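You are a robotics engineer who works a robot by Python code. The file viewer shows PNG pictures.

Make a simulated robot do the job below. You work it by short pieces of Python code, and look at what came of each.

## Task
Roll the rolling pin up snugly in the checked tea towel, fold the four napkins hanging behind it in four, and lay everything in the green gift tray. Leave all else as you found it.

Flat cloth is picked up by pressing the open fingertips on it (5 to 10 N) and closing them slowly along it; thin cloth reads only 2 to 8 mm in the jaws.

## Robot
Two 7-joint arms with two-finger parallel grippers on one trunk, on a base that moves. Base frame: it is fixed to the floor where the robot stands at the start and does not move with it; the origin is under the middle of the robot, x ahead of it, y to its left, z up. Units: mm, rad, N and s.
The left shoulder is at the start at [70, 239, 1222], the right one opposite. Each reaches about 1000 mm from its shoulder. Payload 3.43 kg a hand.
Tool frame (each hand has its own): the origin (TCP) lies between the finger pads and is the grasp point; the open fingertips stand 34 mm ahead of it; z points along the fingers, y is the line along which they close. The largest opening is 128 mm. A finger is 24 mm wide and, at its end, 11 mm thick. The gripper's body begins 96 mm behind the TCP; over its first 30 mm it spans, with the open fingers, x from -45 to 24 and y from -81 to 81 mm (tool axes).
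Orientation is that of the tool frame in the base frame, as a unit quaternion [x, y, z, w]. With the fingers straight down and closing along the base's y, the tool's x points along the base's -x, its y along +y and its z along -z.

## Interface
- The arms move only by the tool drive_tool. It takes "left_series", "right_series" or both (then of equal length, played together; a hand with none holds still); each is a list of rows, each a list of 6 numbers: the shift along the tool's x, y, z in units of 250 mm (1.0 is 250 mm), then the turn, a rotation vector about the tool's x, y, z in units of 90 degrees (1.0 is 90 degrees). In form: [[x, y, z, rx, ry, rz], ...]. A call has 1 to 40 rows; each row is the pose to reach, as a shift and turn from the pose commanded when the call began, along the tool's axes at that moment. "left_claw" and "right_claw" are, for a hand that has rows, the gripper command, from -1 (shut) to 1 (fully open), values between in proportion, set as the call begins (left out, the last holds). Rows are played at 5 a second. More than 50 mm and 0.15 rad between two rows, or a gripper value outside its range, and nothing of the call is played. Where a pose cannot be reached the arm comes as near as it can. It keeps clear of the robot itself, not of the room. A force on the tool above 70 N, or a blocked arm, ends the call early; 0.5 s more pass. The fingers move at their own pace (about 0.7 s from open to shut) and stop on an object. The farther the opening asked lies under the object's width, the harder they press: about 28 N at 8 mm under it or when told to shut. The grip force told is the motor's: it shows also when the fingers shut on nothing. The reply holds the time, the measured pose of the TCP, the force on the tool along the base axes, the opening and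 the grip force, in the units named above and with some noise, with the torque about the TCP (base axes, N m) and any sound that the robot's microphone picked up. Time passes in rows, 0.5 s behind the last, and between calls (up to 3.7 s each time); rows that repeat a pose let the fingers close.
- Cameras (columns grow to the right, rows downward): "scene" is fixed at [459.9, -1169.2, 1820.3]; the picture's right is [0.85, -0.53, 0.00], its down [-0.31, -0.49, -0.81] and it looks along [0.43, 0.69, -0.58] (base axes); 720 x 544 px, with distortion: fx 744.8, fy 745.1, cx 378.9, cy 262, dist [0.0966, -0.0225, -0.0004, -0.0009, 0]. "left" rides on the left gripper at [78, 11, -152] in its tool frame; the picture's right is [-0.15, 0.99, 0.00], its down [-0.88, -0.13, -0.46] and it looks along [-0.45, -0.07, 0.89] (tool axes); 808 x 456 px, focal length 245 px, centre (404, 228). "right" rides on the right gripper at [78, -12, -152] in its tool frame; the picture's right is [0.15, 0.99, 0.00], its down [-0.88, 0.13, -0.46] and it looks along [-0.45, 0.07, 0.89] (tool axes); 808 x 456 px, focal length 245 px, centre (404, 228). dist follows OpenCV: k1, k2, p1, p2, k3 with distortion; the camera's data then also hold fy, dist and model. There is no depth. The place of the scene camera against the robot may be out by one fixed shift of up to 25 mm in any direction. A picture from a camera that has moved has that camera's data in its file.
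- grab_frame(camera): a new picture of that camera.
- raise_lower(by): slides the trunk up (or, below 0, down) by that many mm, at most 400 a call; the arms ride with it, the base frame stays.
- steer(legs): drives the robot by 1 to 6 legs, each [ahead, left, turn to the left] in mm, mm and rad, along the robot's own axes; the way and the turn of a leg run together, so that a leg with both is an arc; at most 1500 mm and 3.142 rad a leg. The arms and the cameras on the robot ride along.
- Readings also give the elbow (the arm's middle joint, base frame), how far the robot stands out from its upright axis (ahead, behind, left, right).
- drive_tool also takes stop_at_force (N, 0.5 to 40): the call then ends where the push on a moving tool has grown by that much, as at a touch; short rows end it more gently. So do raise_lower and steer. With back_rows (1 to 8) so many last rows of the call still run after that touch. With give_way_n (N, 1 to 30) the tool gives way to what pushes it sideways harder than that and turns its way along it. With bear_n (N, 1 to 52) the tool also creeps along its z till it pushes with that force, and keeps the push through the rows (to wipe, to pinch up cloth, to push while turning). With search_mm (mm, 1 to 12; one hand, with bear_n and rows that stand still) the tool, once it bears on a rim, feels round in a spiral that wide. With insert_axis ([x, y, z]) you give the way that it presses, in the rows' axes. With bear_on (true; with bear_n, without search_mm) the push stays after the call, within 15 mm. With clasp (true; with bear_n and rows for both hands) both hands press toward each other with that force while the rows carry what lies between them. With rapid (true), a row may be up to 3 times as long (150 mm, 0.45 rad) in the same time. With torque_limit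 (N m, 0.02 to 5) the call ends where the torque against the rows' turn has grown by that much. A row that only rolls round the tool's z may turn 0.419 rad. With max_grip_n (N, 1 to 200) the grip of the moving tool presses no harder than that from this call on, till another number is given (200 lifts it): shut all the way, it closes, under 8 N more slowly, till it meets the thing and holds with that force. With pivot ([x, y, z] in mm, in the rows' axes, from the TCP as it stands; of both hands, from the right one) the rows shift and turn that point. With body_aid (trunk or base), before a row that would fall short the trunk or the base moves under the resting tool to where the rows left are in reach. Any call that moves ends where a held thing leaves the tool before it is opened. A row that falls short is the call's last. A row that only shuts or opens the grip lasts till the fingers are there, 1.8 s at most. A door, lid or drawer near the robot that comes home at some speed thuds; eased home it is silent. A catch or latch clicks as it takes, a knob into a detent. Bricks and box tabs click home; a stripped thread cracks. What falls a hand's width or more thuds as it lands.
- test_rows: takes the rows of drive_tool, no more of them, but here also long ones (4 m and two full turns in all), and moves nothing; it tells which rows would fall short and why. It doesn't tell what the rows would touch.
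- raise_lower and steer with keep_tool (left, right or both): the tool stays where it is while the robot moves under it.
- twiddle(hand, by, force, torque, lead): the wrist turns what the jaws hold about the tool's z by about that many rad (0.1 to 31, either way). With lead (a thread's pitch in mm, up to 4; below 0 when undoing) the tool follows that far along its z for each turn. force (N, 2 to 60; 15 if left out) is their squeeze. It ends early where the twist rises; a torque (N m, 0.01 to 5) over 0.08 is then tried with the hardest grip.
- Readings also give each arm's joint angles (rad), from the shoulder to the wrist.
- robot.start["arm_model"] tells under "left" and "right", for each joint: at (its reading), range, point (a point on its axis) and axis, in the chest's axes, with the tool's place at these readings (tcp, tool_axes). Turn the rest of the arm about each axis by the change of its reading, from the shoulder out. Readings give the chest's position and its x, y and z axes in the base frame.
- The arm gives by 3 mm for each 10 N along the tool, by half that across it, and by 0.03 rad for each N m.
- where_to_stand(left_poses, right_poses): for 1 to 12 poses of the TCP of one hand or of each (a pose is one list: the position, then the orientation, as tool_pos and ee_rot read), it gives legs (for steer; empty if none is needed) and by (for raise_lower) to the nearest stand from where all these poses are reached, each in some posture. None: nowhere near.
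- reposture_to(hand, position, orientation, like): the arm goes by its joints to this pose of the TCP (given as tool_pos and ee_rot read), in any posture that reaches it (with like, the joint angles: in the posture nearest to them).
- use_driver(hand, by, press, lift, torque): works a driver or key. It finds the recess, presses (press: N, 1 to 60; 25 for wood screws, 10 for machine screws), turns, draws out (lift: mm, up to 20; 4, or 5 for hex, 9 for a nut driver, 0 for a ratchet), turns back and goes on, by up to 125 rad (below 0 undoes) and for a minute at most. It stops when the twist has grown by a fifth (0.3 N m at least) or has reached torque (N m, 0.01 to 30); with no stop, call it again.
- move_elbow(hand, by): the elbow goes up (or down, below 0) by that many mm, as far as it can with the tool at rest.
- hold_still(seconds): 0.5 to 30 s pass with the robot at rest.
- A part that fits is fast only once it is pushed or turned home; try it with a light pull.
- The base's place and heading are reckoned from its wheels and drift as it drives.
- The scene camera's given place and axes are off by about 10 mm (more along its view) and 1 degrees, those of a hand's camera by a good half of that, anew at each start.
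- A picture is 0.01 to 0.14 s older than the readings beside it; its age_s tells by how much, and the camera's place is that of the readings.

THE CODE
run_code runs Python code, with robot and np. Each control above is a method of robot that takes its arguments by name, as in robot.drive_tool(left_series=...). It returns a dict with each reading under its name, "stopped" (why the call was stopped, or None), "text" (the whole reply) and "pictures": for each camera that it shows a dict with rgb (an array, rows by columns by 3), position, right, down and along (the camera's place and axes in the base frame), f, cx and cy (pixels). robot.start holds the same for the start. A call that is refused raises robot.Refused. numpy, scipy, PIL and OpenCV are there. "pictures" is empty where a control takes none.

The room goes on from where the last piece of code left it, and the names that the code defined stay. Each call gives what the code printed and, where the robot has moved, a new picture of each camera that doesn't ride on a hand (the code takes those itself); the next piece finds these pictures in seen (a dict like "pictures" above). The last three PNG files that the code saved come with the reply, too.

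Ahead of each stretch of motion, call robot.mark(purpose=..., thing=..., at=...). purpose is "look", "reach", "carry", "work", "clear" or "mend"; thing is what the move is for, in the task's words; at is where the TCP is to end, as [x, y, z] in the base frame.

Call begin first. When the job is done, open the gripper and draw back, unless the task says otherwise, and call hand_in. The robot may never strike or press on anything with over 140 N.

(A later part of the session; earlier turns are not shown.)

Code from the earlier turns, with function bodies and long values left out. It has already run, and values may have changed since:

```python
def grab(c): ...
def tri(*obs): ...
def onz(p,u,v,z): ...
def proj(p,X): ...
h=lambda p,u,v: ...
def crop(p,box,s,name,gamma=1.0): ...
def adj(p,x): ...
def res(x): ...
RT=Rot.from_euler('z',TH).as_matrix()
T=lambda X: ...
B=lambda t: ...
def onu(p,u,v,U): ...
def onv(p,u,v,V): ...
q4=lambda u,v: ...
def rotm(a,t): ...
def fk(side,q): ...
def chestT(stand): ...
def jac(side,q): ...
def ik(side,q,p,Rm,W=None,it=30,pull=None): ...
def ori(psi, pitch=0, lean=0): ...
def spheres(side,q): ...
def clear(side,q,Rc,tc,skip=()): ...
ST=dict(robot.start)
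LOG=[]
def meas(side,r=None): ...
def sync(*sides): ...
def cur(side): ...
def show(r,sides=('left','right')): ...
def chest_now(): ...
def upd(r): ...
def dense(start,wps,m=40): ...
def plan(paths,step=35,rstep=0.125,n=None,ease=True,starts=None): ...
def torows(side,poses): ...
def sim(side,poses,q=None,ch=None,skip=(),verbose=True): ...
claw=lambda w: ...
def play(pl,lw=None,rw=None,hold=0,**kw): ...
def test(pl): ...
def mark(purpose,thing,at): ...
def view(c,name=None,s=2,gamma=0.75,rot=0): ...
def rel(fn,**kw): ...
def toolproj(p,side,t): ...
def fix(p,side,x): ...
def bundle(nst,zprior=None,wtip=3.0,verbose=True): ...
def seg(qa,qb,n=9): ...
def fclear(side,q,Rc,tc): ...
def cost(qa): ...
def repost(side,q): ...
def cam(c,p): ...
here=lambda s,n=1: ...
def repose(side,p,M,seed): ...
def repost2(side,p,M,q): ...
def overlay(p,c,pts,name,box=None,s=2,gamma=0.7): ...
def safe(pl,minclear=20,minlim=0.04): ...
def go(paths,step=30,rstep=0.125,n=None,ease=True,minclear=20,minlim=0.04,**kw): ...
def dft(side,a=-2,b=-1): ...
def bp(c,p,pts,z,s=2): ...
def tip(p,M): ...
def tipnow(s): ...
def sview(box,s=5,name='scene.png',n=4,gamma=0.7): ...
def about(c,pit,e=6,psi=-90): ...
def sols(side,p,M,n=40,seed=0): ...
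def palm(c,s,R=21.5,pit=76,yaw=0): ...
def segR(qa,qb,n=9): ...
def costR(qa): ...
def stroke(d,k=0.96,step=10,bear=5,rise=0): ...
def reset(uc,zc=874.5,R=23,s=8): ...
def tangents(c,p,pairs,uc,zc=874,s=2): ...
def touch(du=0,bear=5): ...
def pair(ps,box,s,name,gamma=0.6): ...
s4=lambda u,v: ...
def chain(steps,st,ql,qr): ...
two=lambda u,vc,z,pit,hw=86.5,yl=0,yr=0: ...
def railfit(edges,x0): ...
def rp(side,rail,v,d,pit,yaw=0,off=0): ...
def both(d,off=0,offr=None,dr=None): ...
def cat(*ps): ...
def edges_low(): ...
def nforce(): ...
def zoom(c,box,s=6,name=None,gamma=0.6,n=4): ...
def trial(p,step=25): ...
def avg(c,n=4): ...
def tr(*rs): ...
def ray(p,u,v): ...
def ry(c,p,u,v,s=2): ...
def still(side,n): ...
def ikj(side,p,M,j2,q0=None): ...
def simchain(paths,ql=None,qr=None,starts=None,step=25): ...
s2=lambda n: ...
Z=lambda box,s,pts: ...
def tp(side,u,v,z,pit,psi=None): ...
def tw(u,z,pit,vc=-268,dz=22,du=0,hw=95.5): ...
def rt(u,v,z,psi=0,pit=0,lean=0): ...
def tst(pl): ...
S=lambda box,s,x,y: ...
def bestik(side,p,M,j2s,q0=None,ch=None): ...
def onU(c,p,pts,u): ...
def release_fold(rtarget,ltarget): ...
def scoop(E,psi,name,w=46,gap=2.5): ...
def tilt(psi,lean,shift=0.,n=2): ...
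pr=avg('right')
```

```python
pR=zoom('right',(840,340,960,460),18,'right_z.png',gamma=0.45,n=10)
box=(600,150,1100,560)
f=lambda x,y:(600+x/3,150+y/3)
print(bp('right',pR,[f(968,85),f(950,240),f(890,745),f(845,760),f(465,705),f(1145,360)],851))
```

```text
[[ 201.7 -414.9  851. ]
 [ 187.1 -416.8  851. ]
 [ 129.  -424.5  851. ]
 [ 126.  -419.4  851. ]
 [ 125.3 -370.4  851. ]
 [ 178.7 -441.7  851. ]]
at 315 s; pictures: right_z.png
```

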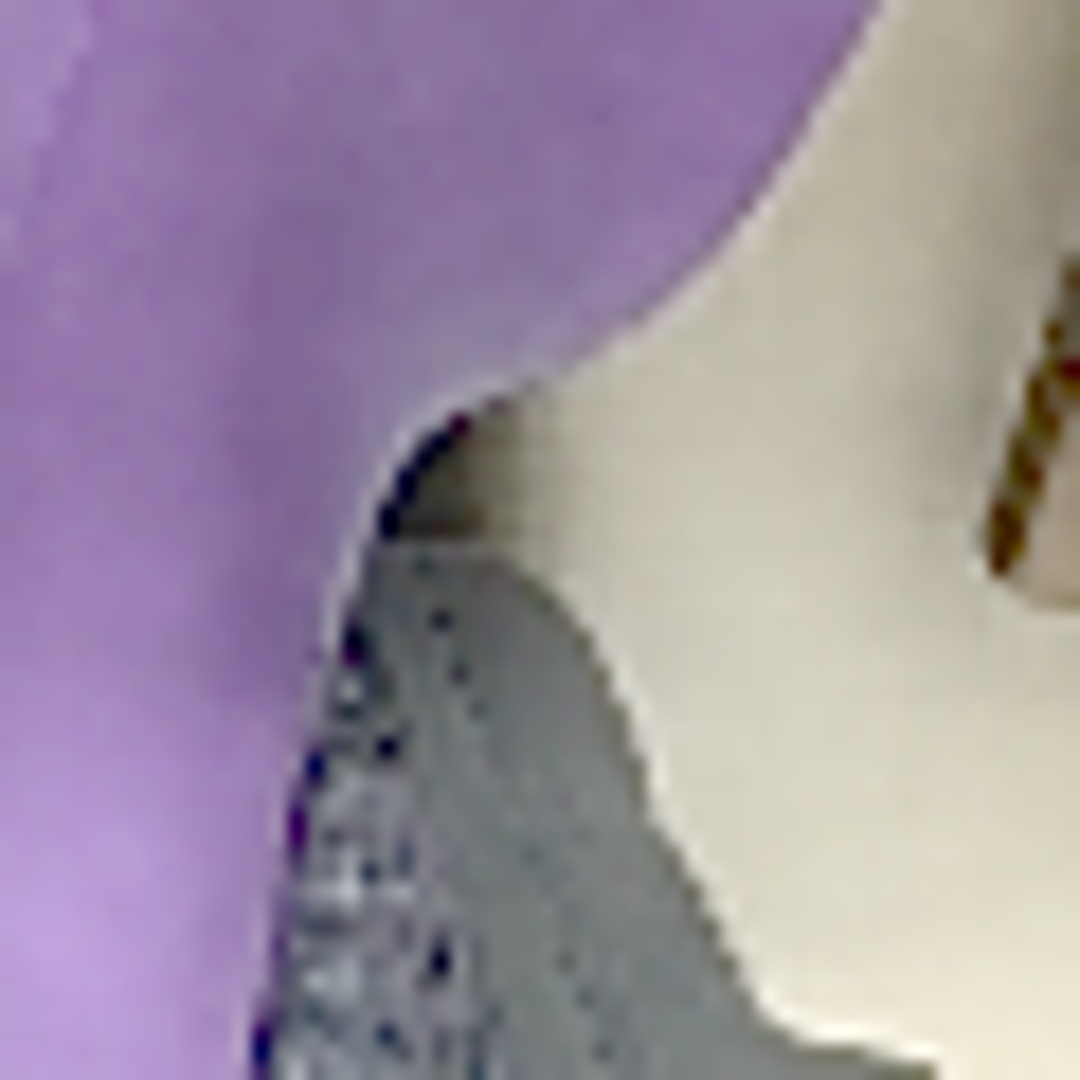

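```python
mark('work','purple napkin',(116,-382,885))
play(tilt(0,1.25,12,4),hold=1)
play(still('right',5),bear_n=10);dft('right')
print(cur('right'))
pR=zoom('right',(600,150,1100,560),6,'right_z.png');pS=sview((200,220,340,320),8)
```

```text
t 315.7 stopped: None {}
  right p [ 115.1 -383.5  885.7] z [ 0.    0.02 -1.  ] F [ 0.4 -1.9  6.2] w 45.0 g 0.9 elb [-133. -619. 1138.] q [ 0.62  0.42 -1.13  1.67  0.74 -1.58 -2.32] (115, 'body', 'table')
t 316.9 stopped: None {}
  right p [ 115.3 -383.1  885.5] z [-0.    0.02 -1.  ] F [-0.1 -2.2  9.8] w 45.0 g 1.5 elb [-132. -617. 1138.] q [ 0.62  0.41 -1.13  1.67  0.74 -1.59 -2.32] (116, 'body', 'table')
right dF [-0.6 -0.3  3.6] dT [-0.108  0.045  0.   ] centre of pressure u,v -7.2 -27.1
(array([ 115.33171313, -383.0600699 ,  885.5       ]), array([[ 0.99999154, -0.00408434, -0.00048144],
       [-0.00407654, -0.99987591,  0.01521688],
       [-0.00054353, -0.01521479, -0.9998841 ]]))
at 317 s; pictures: scene, right_z.png, scene.png
```

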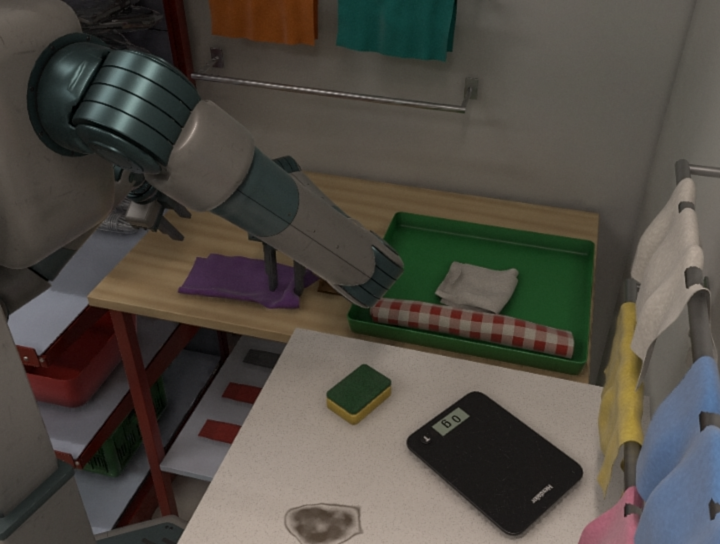

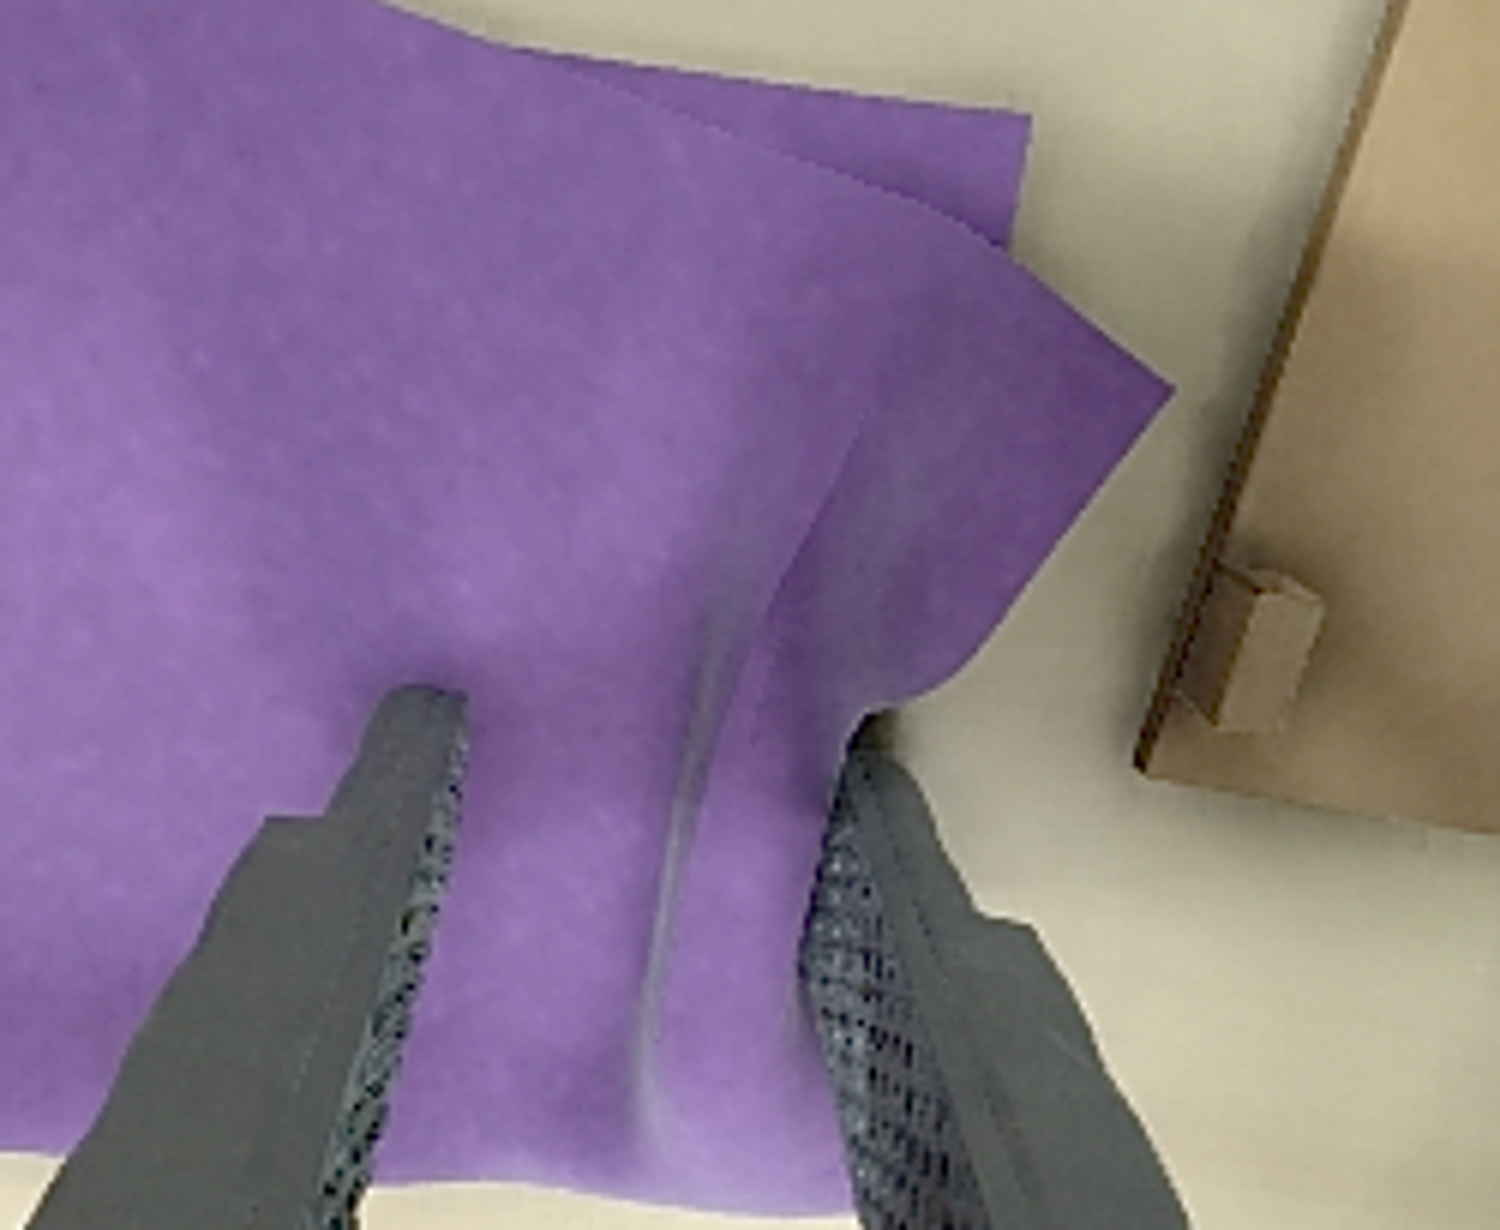

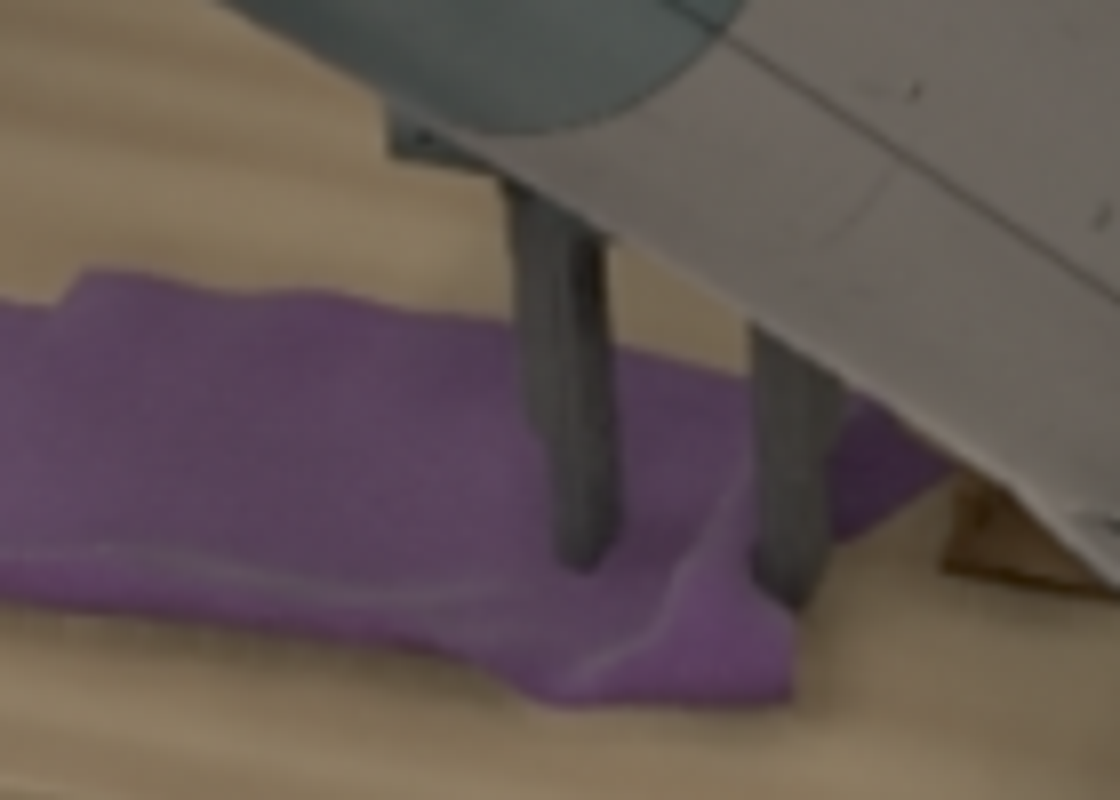

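```python
for i in range(-7,0):
    L=LOG[i];print(i,np.round(T(L['right_tool_pos']),1),(np.array(L['right_contact_force'])@RT).round(1),(np.array(L['right_ft_torque'])@RT).round(3),L['right_width'])
dft('right',-6,-1)
print(bp('right',pR,[f(1030,117),f(1010,245),f(845,760),f(465,705)],851))
```

```text
-7 [ 110.9 -379.5  885.1] [-0.2  2.3  8.5] [ 0.166 -0.085  0.01 ] 13.1
-6 [ 119.8 -383.1  932.1] [-0.3  0.4  0.5] [-0.082 -0.074  0.   ] 13.0
-5 [ 115.2 -393.7  888.4] [ 0.2 -0.7  5.7] [0.147 0.028 0.02 ] 12.7
-4 [ 115.4 -393.7  888.3] [ 0.2 -0.7  5.9] [0.175 0.043 0.02 ] 12.7
-3 [ 115.6 -394.2  885.5] [-0.8 -0.4  3.5] [-0.036  0.02  -0.01 ] 44.8
-2 [ 115.1 -383.5  885.7] [ 0.4 -1.9  6.2] [-0.132  0.108 -0.01 ] 45.0
-1 [ 115.3 -383.1  885.5] [-0.1 -2.2  9.8] [-0.24   0.152 -0.01 ] 45.0
right dF [ 0.2 -2.6  9.3] dT [-0.158  0.227 -0.01 ] centre of pressure u,v -25.1 -7.5
[[ 199.8 -411.6  851. ]
 [ 187.5 -412.8  851. ]
 [ 126.  -408.1  851. ]
 [ 125.6 -359.1  851. ]]
at 317 s; pictures: none, as the robot has not moved
```

```python
r=play(still('right',6),rw=0,bear_n=10,max_grip_n=22)
if not r['stopped']:
    mark('carry','purple napkin',(125,-388,935))
    go({'right':[rt(124,-387,900,0,0,0)]},step=14,minlim=0.02)
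pR=view('right');pS=sview((160,220,360,330),6)
```

```text
t 319.3 stopped: None {}
  right p [ 115.5 -382.6  885.4] z [ 0.    0.02 -1.  ] F [-0.5 -2.5 10.4] w 13.0 g 18.1 elb [-133. -618. 1138.] q [ 0.62  0.41 -1.13  1.67  0.74 -1.58 -2.31] (115, 'body', 'table')
 sim right 5 q [ 0.68  0.42 -1.11  1.73  0.79 -1.68 -2.3 ] elb [-117. -623. 1155.] err 0.0 lim 0.32 (119, 'body', 'table')
t 320.8 stopped: None {}
  right p [ 123.6 -387.   930.7] z [-0.    0.01 -1.  ] F [0.1 0.6 0.5] w 13.0 g 17.7 elb [-117. -627. 1154.] q [ 0.68  0.43 -1.11  1.74  0.79 -1.68 -2.29] (154, 'body', 'tray')
at 321 s; pictures: scene, right.png, scene.png
```

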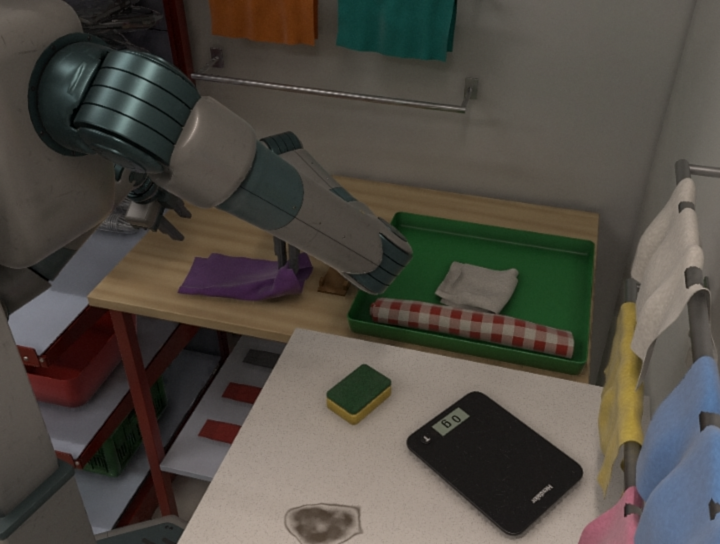

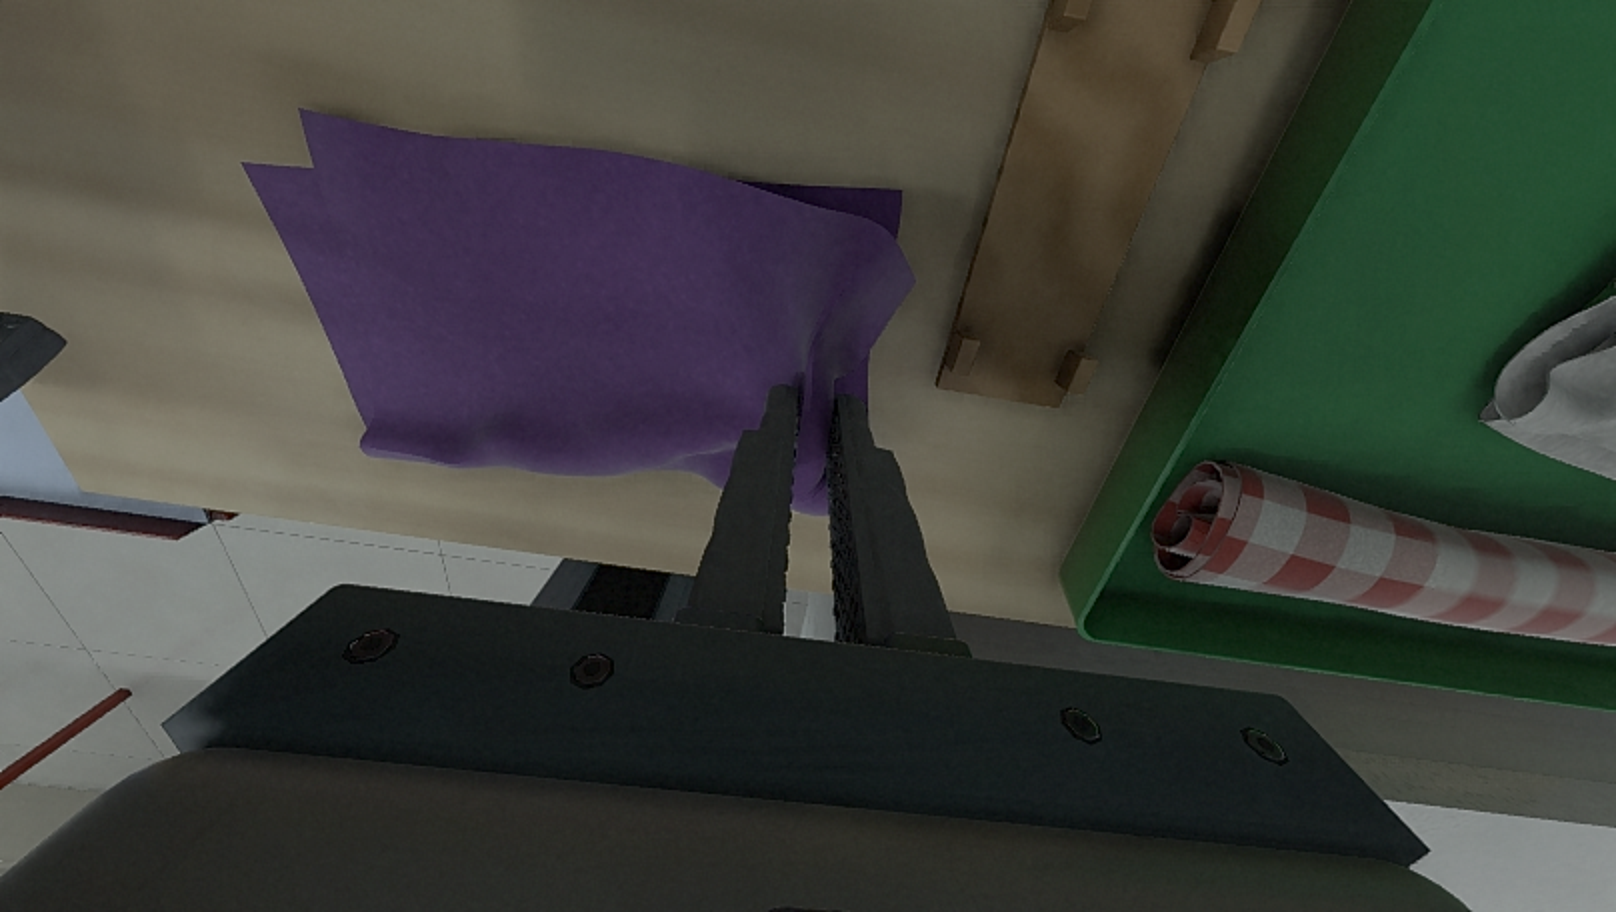

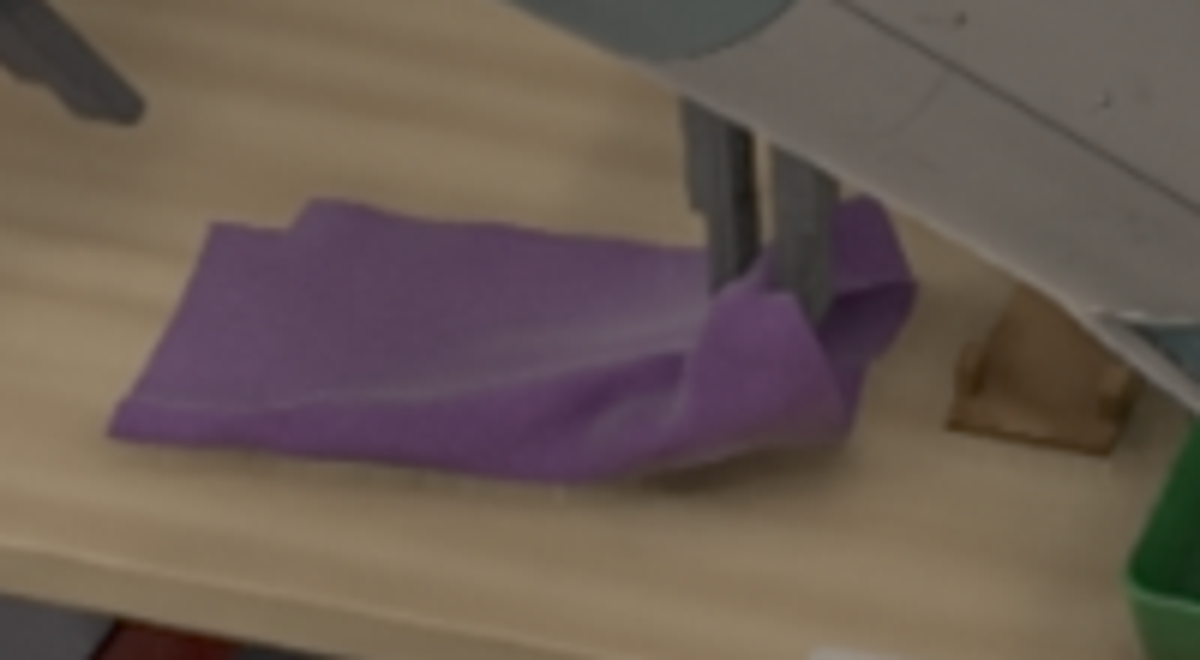

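```python
pR=zoom('right',(700,150,1000,560),7,'right_z.png',gamma=0.5,n=8)
print('lower far-left',bp('right',pR,[(242,162)],851),'top far-left',bp('right',pR,[(299,108)],853),'lower far-right',bp('right',pR,[(902,190),(899,235),(869,350),(868,405)],851),'near-left',bp('right',pR,[(361,445)],857))
for i in range(-4,0):
    L=LOG[i];print(i,np.round(T(L['right_tool_pos']),1),(np.array(L['right_contact_force'])@RT).round(1),(np.array(L['right_ft_torque'])@RT).round(3),L['right_width'])
dft('right',-1,-2);dft('right',-1,-3)
pS=sview((250,235,330,315),12,n=8)
```

```text
lower far-left [[ 176.3 -149.3  851. ]] top far-left [[ 198.6 -179.3  853. ]] lower far-right [[ 207.9 -409.3  851. ]
 [ 191.8 -412.1  851. ]
 [ 142.7 -410.1  851. ]
 [ 116.3 -415.4  851. ]] near-left [[  56.3 -169.7  857. ]]
-4 [ 115.1 -383.5  885.7] [ 0.4 -1.9  6.2] [-0.132  0.108 -0.01 ] 45.0
-3 [ 115.3 -383.1  885.5] [-0.1 -2.2  9.8] [-0.24   0.152 -0.01 ] 45.0
-2 [ 115.5 -382.6  885.4] [-0.5 -2.5 10.4] [ 0.024 -0.063  0.02 ] 13.0
-1 [ 123.6 -387.   930.7] [0.1 0.6 0.5] [-0.092  0.003 -0.01 ] 13.0
right dF [-0.6 -3.1  9.9] dT [ 0.116 -0.066  0.03 ] centre of pressure u,v 8.9 22.3
right dF [-0.2 -2.8  9.3] dT [-0.148  0.149  0.   ] centre of pressure u,v -15.2 -5.8
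at 321 s; pictures: right_z.png, scene.png
```

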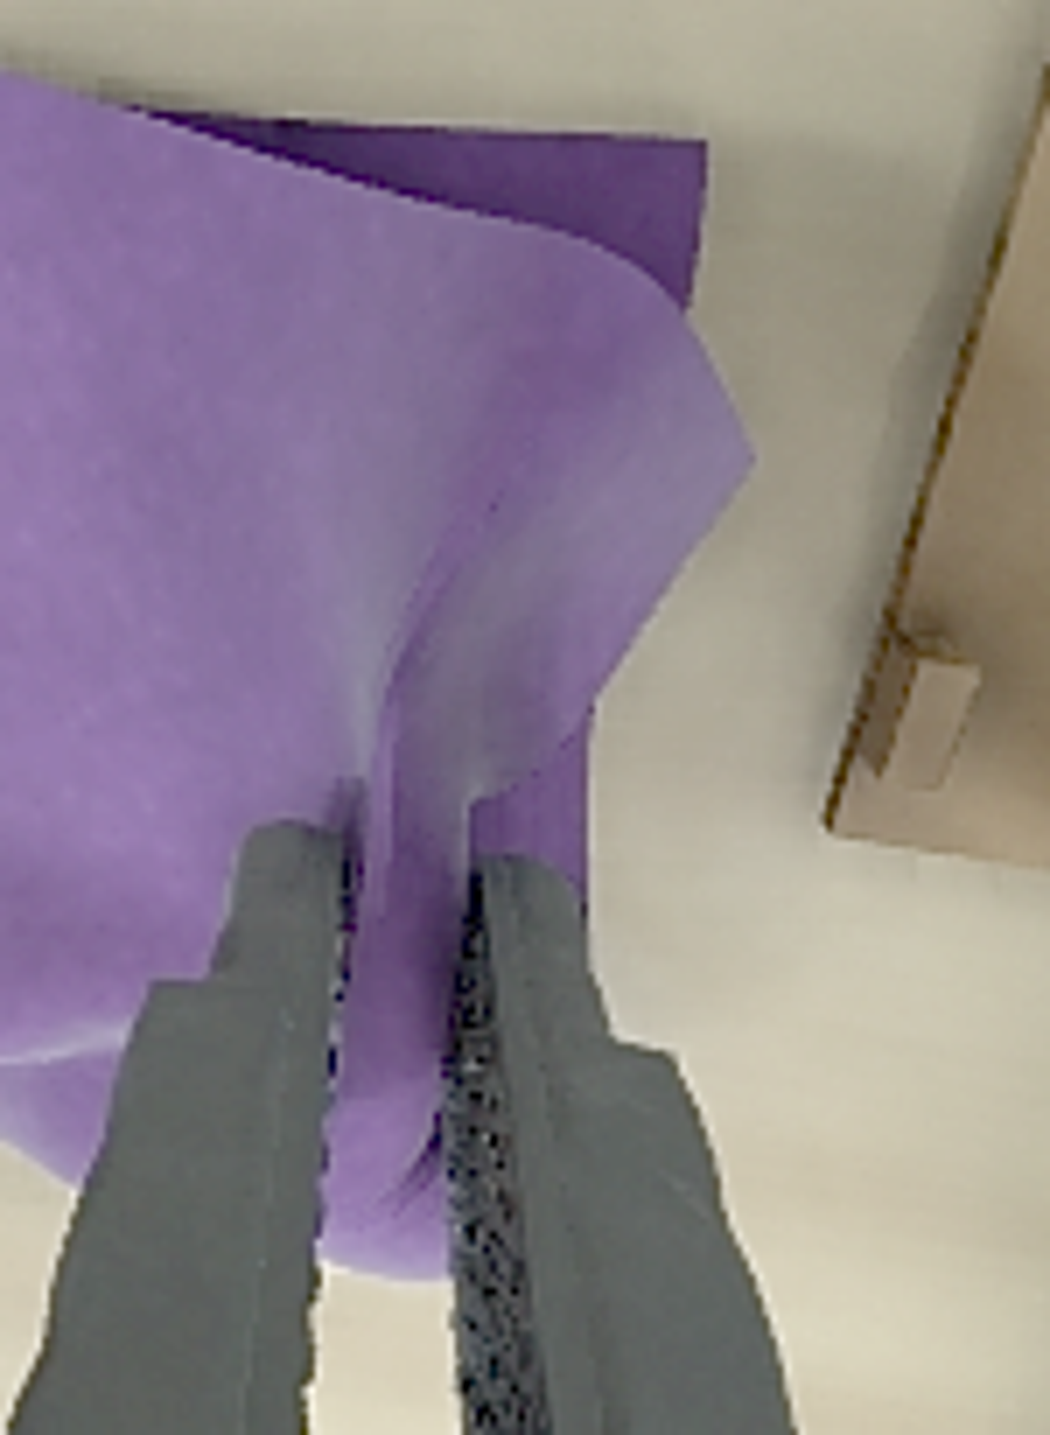

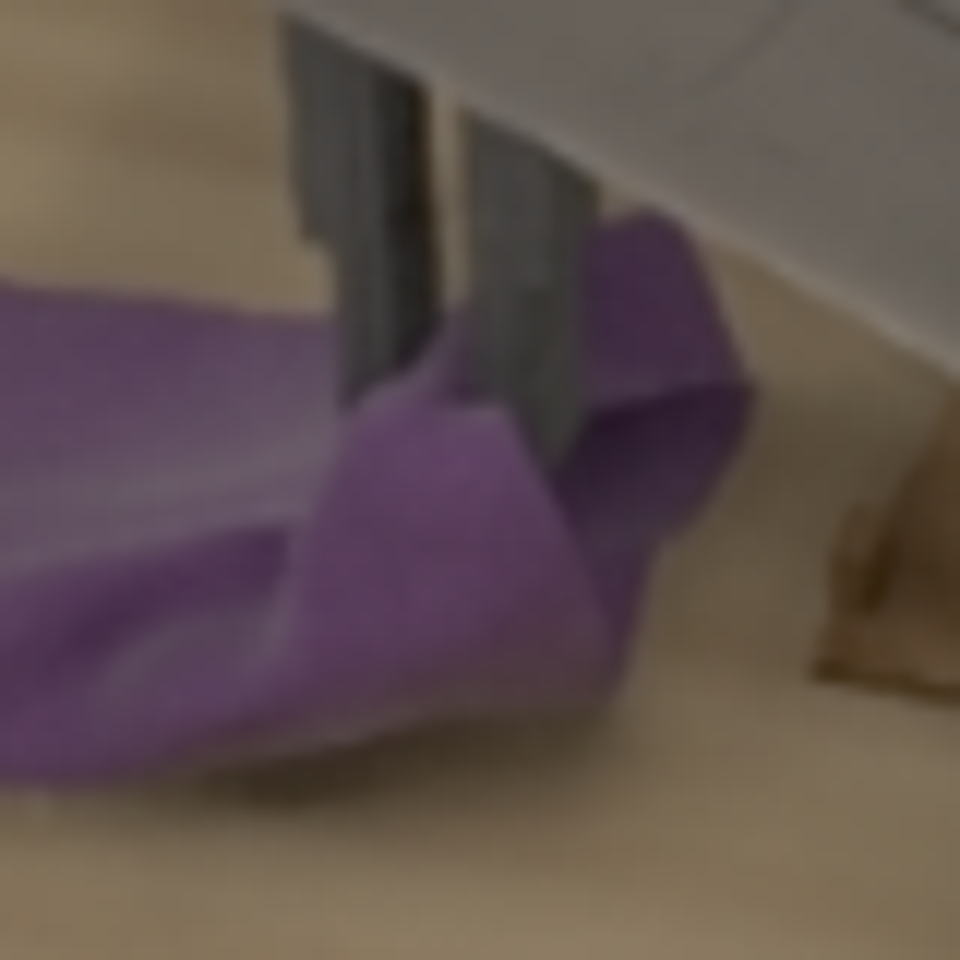

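```python
mark('mend','purple napkin',(120,-381,885))
go({'right':[rt(122,-381,872,0,0,1.3),rt(120,-380.5,855,0,0,1.3)]},step=12,minlim=0.02)
play(still('right',4),rw=45,bear_n=5,max_grip_n=200);dft('right',-3,-1)
print(cur('right'))
pR=zoom('right',(600,150,1100,560),6,'right_z.png');pS=sview((200,220,340,320),8)
```

```text
sim right 5 q [ 0.64  0.41 -1.13  1.65  0.76 -1.58 -2.33] elb [-128. -616. 1141.] err 0.0 lim 0.34 (116, 'body', 'table')
t 322.3 stopped: None {}
  right p [ 119.5 -380.9  885.9] z [-0.    0.02 -1.  ] F [-0.2 -0.2  1.5] w 13.0 g 17.6 elb [-128. -618. 1140.] q [ 0.64  0.41 -1.14  1.66  0.75 -1.57 -2.32] (116, 'body', 'table')
t 323.6 stopped: None {}
  right p [ 119.5 -380.5  885.9] z [-0.    0.02 -1.  ] F [-0.3 -0.   5.9] w 44.9 g 0.2 elb [-128. -617. 1140.] q [ 0.64  0.41 -1.14  1.66  0.75 -1.58 -2.32] (115, 'body', 'table')
right dF [-0.4 -0.6  5.4] dT [-0.06   0.068 -0.01 ] centre of pressure u,v -10.1 -7.4
(array([ 119.54089353, -380.54356432,  885.9       ]), array([[ 0.9999978 ,  0.00034763, -0.00206718],
       [ 0.00039355, -0.99975219,  0.02225771],
       [-0.00205893, -0.02225847, -0.99975013]]))
at 324 s; pictures: scene, right_z.png, scene.png
```

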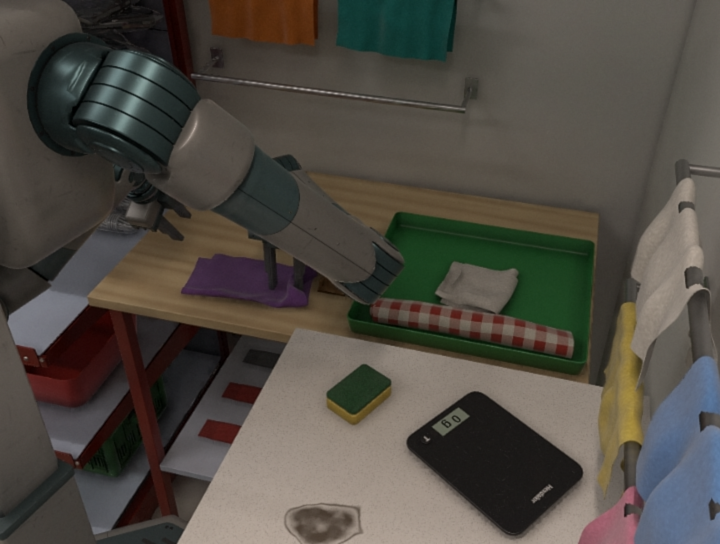

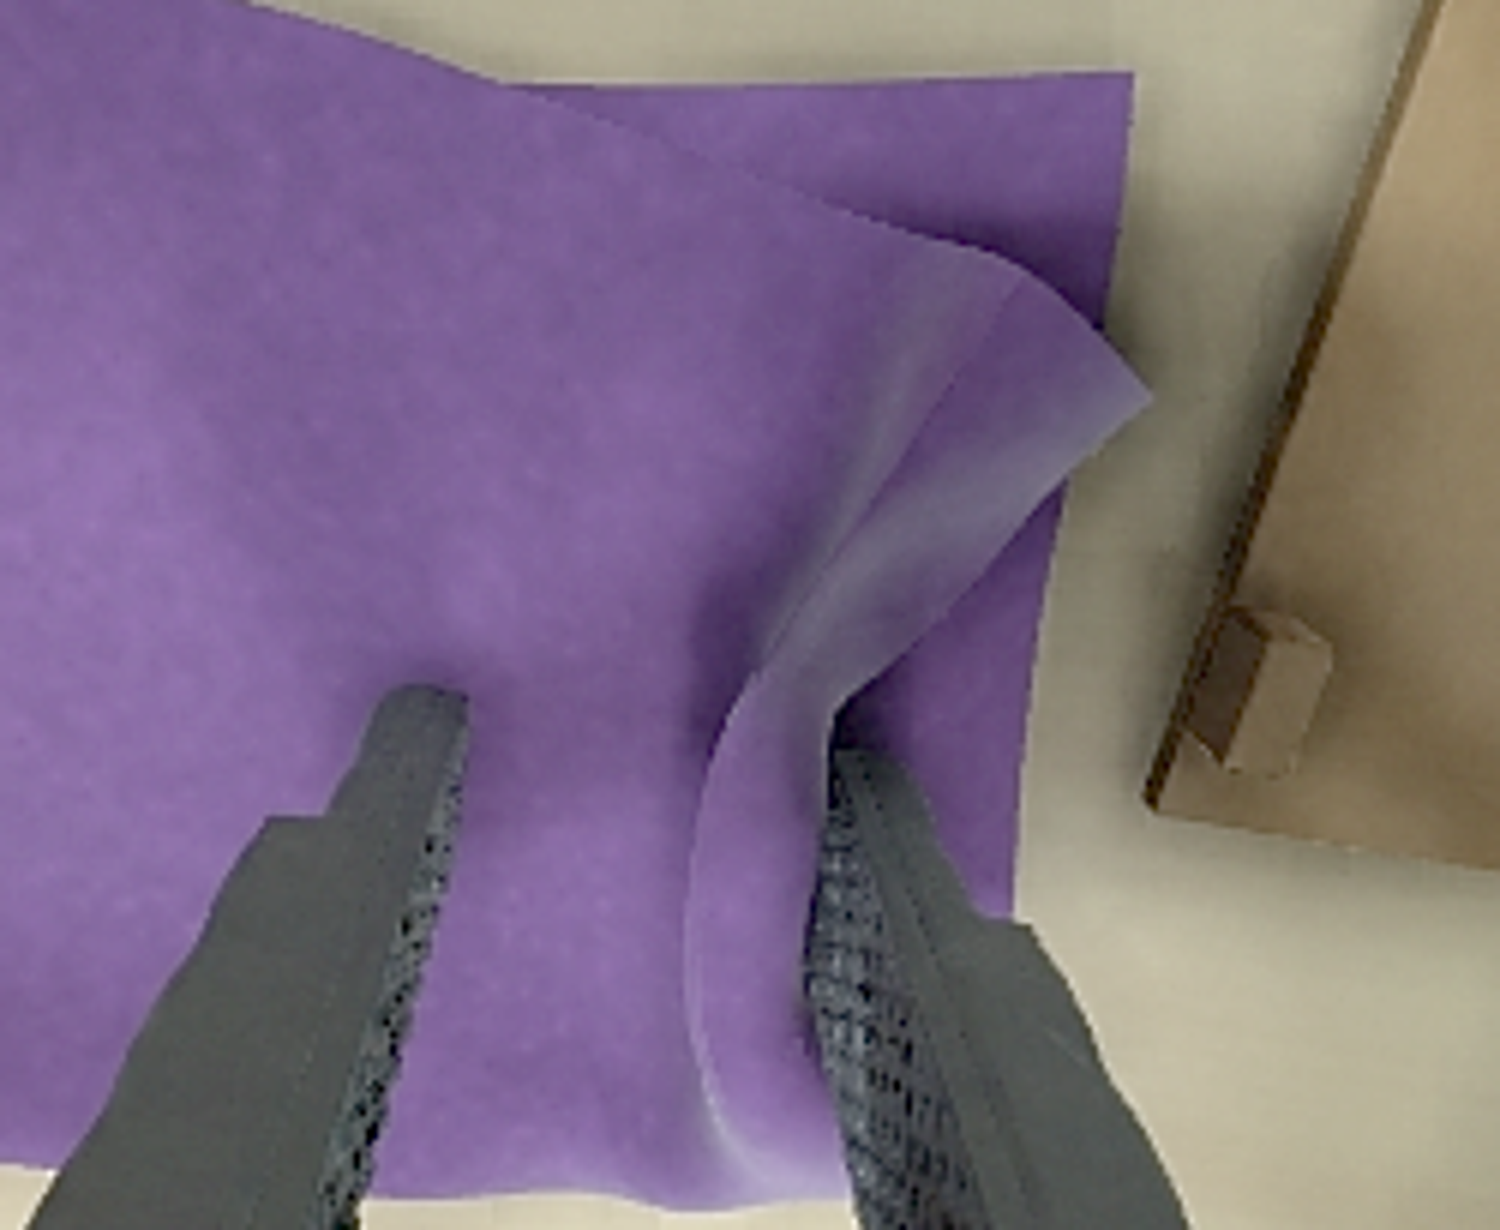

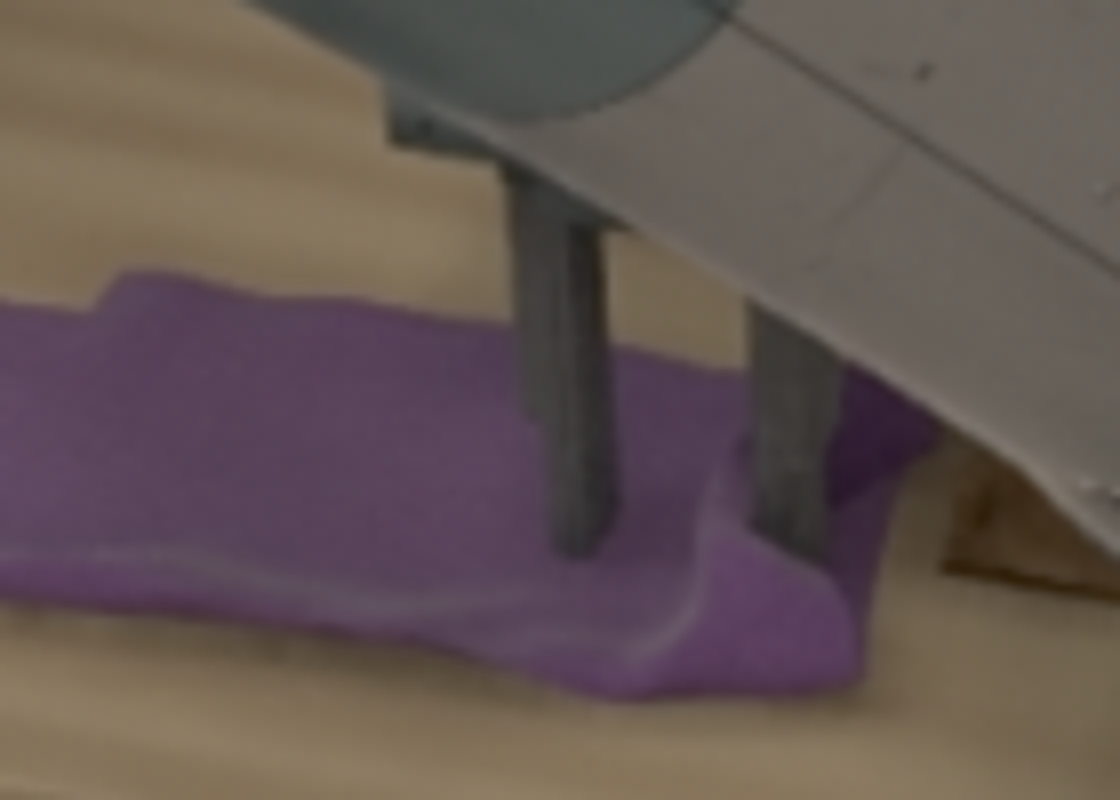

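```python
mark('work','purple napkin',(120,-381,885))
play(still('right',3),bear_n=10);dft('right')
r=play(still('right',3),rw=27,bear_n=10);dft('right',-5,-1)
pR=zoom('right',(600,150,1100,560),6,'right_z.png');pS=sview((200,220,340,320),8)
```

```text
t 324.5 stopped: None {}
  right p [ 119.5 -380.5  885.7] z [-0.    0.02 -1.  ] F [-0.4  0.2  9.9] w 44.8 g 0.1 elb [-127. -616. 1140.] q [ 0.64  0.41 -1.14  1.66  0.75 -1.58 -2.32] (116, 'body', 'table')
right dF [-0.1  0.2  4. ] dT [-0.135  0.001  0.   ] centre of pressure u,v 0.4 -35.4
t 325.5 stopped: None {}
  right p [ 119.8 -381.3  885.6] z [-0.    0.02 -1.  ] F [-1.  -2.  10.2] w 27.1 g 0.7 elb [-127. -616. 1141.] q [ 0.64  0.41 -1.14  1.66  0.75 -1.58 -2.32] (115, 'body', 'table')
right dF [-1.1 -2.5  9.7] dT [-0.146  0.107 -0.05 ] centre of pressure u,v -7.2 -6.2
at 326 s; pictures: scene, right_z.png, scene.png
```

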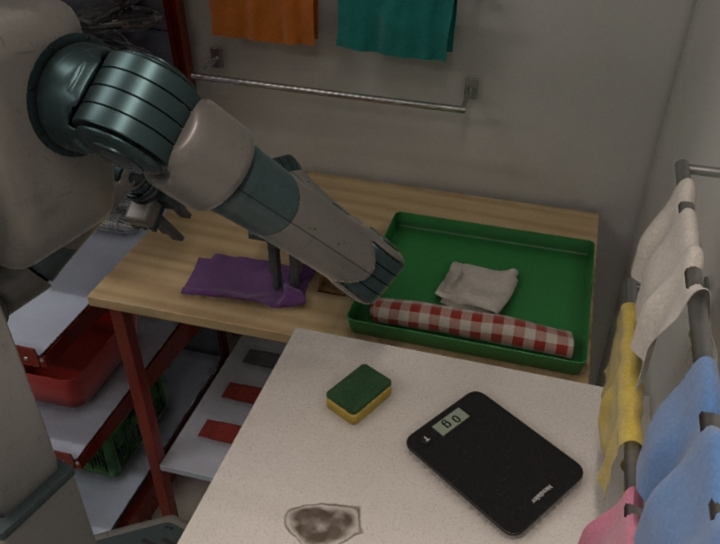

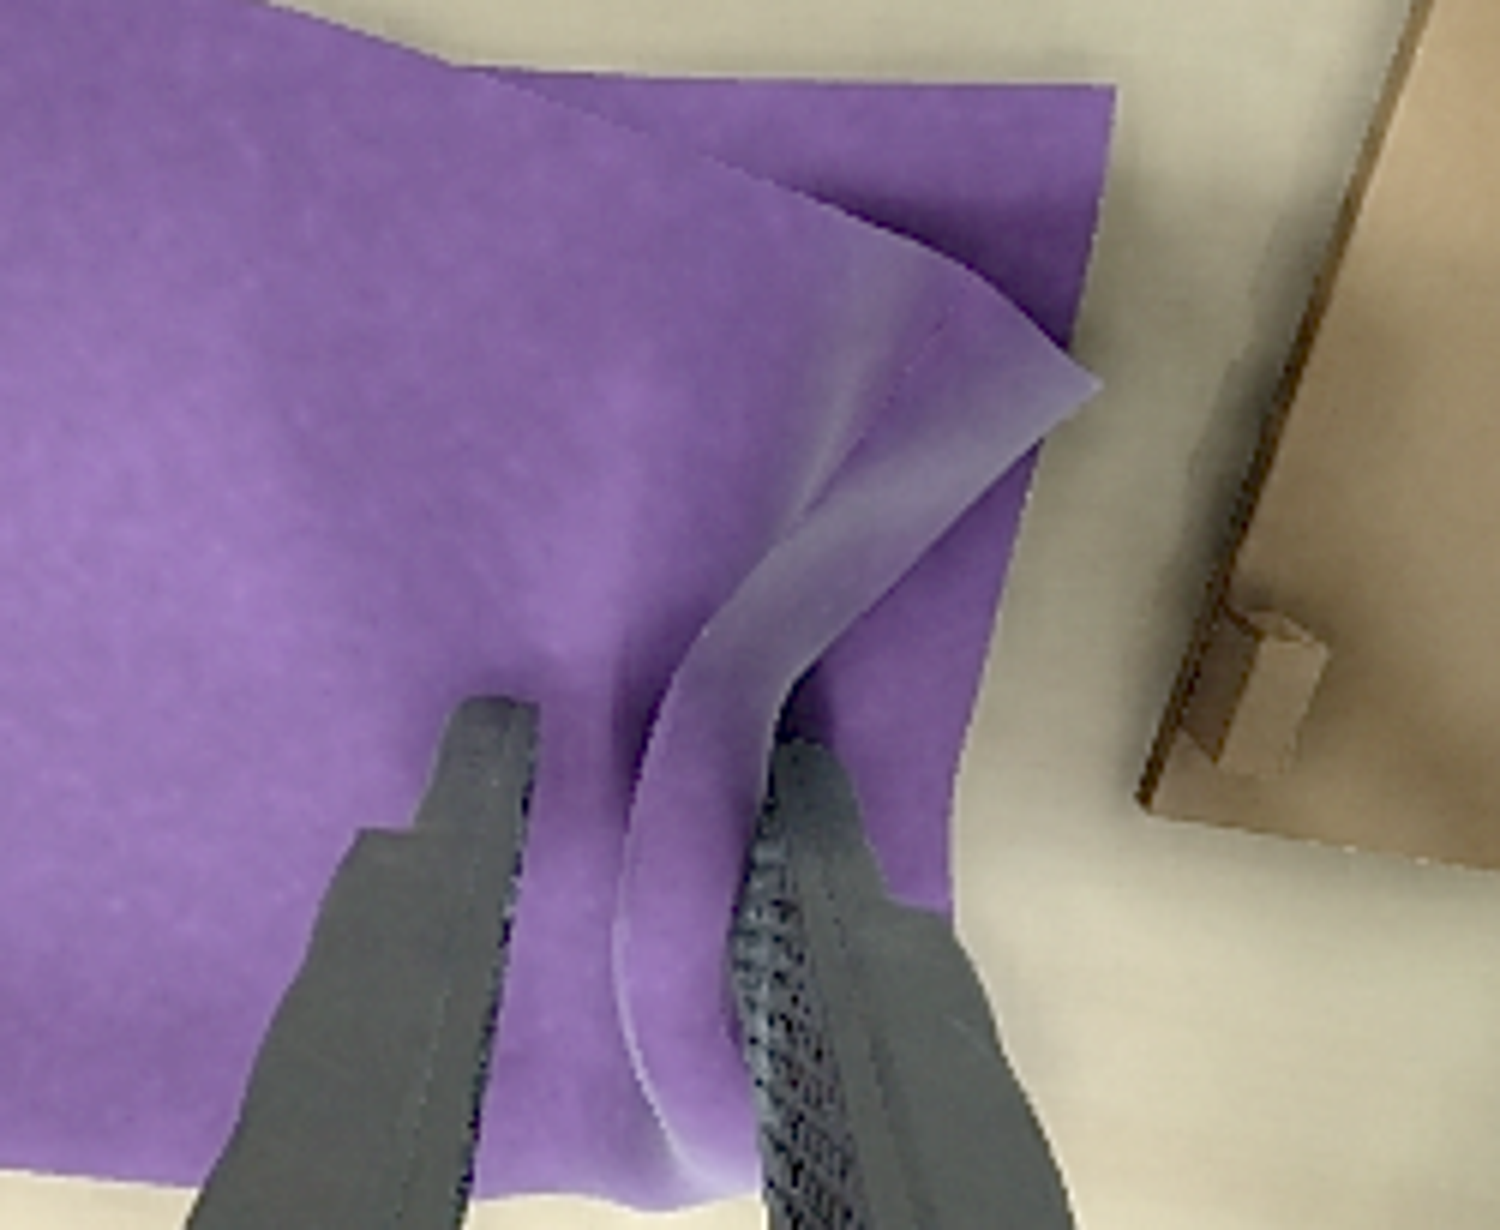

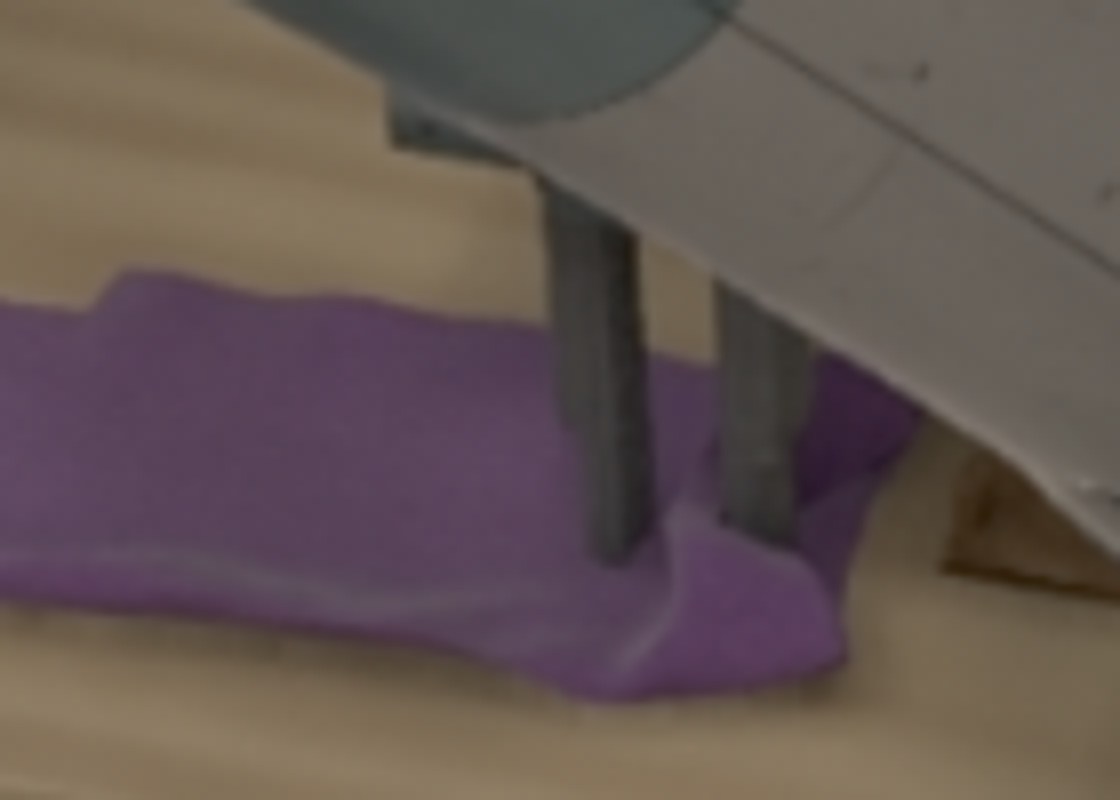

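```python
print(cur('right')[1][:,2])
a=tilt(0,0.7,0,1)['right'];b=tilt(0,0.7,14,4)['right']
p0,M0=cur('right');M=ori(0,0,0.7);t0=p0+34*M0[:,2]
rows=[(t0+np.array([0,s_,0])-34*M[:,2],M) for s_ in (0,3.5,7,10.5,14,14)]
play({'right':rows},bear_n=10);dft('right',-6,-1);print(cur('right')[1][:,2])
pR=zoom('right',(600,150,1100,560),6,'right_z.png');pS=sview((160,220,360,330),6)
```

```text
[-0.00091084  0.01967801 -0.99980595]
t 327.0 stopped: None {}
  right p [ 120.2 -367.4  885.4] z [-0.    0.01 -1.  ] F [ 0.3 -3.2 10.6] w 27.2 g 0.6 elb [-122. -606. 1138.] q [ 0.64  0.38 -1.16  1.65  0.74 -1.59 -2.3 ] (116, 'body', 'table')
right dF [ 0.2 -3.7 10.1] dT [-0.092 -0.011  0.   ] centre of pressure u,v 0.3 3.5
[-0.00013999  0.01077527 -0.99994194]
at 327 s; pictures: scene, right_z.png, scene.png
```

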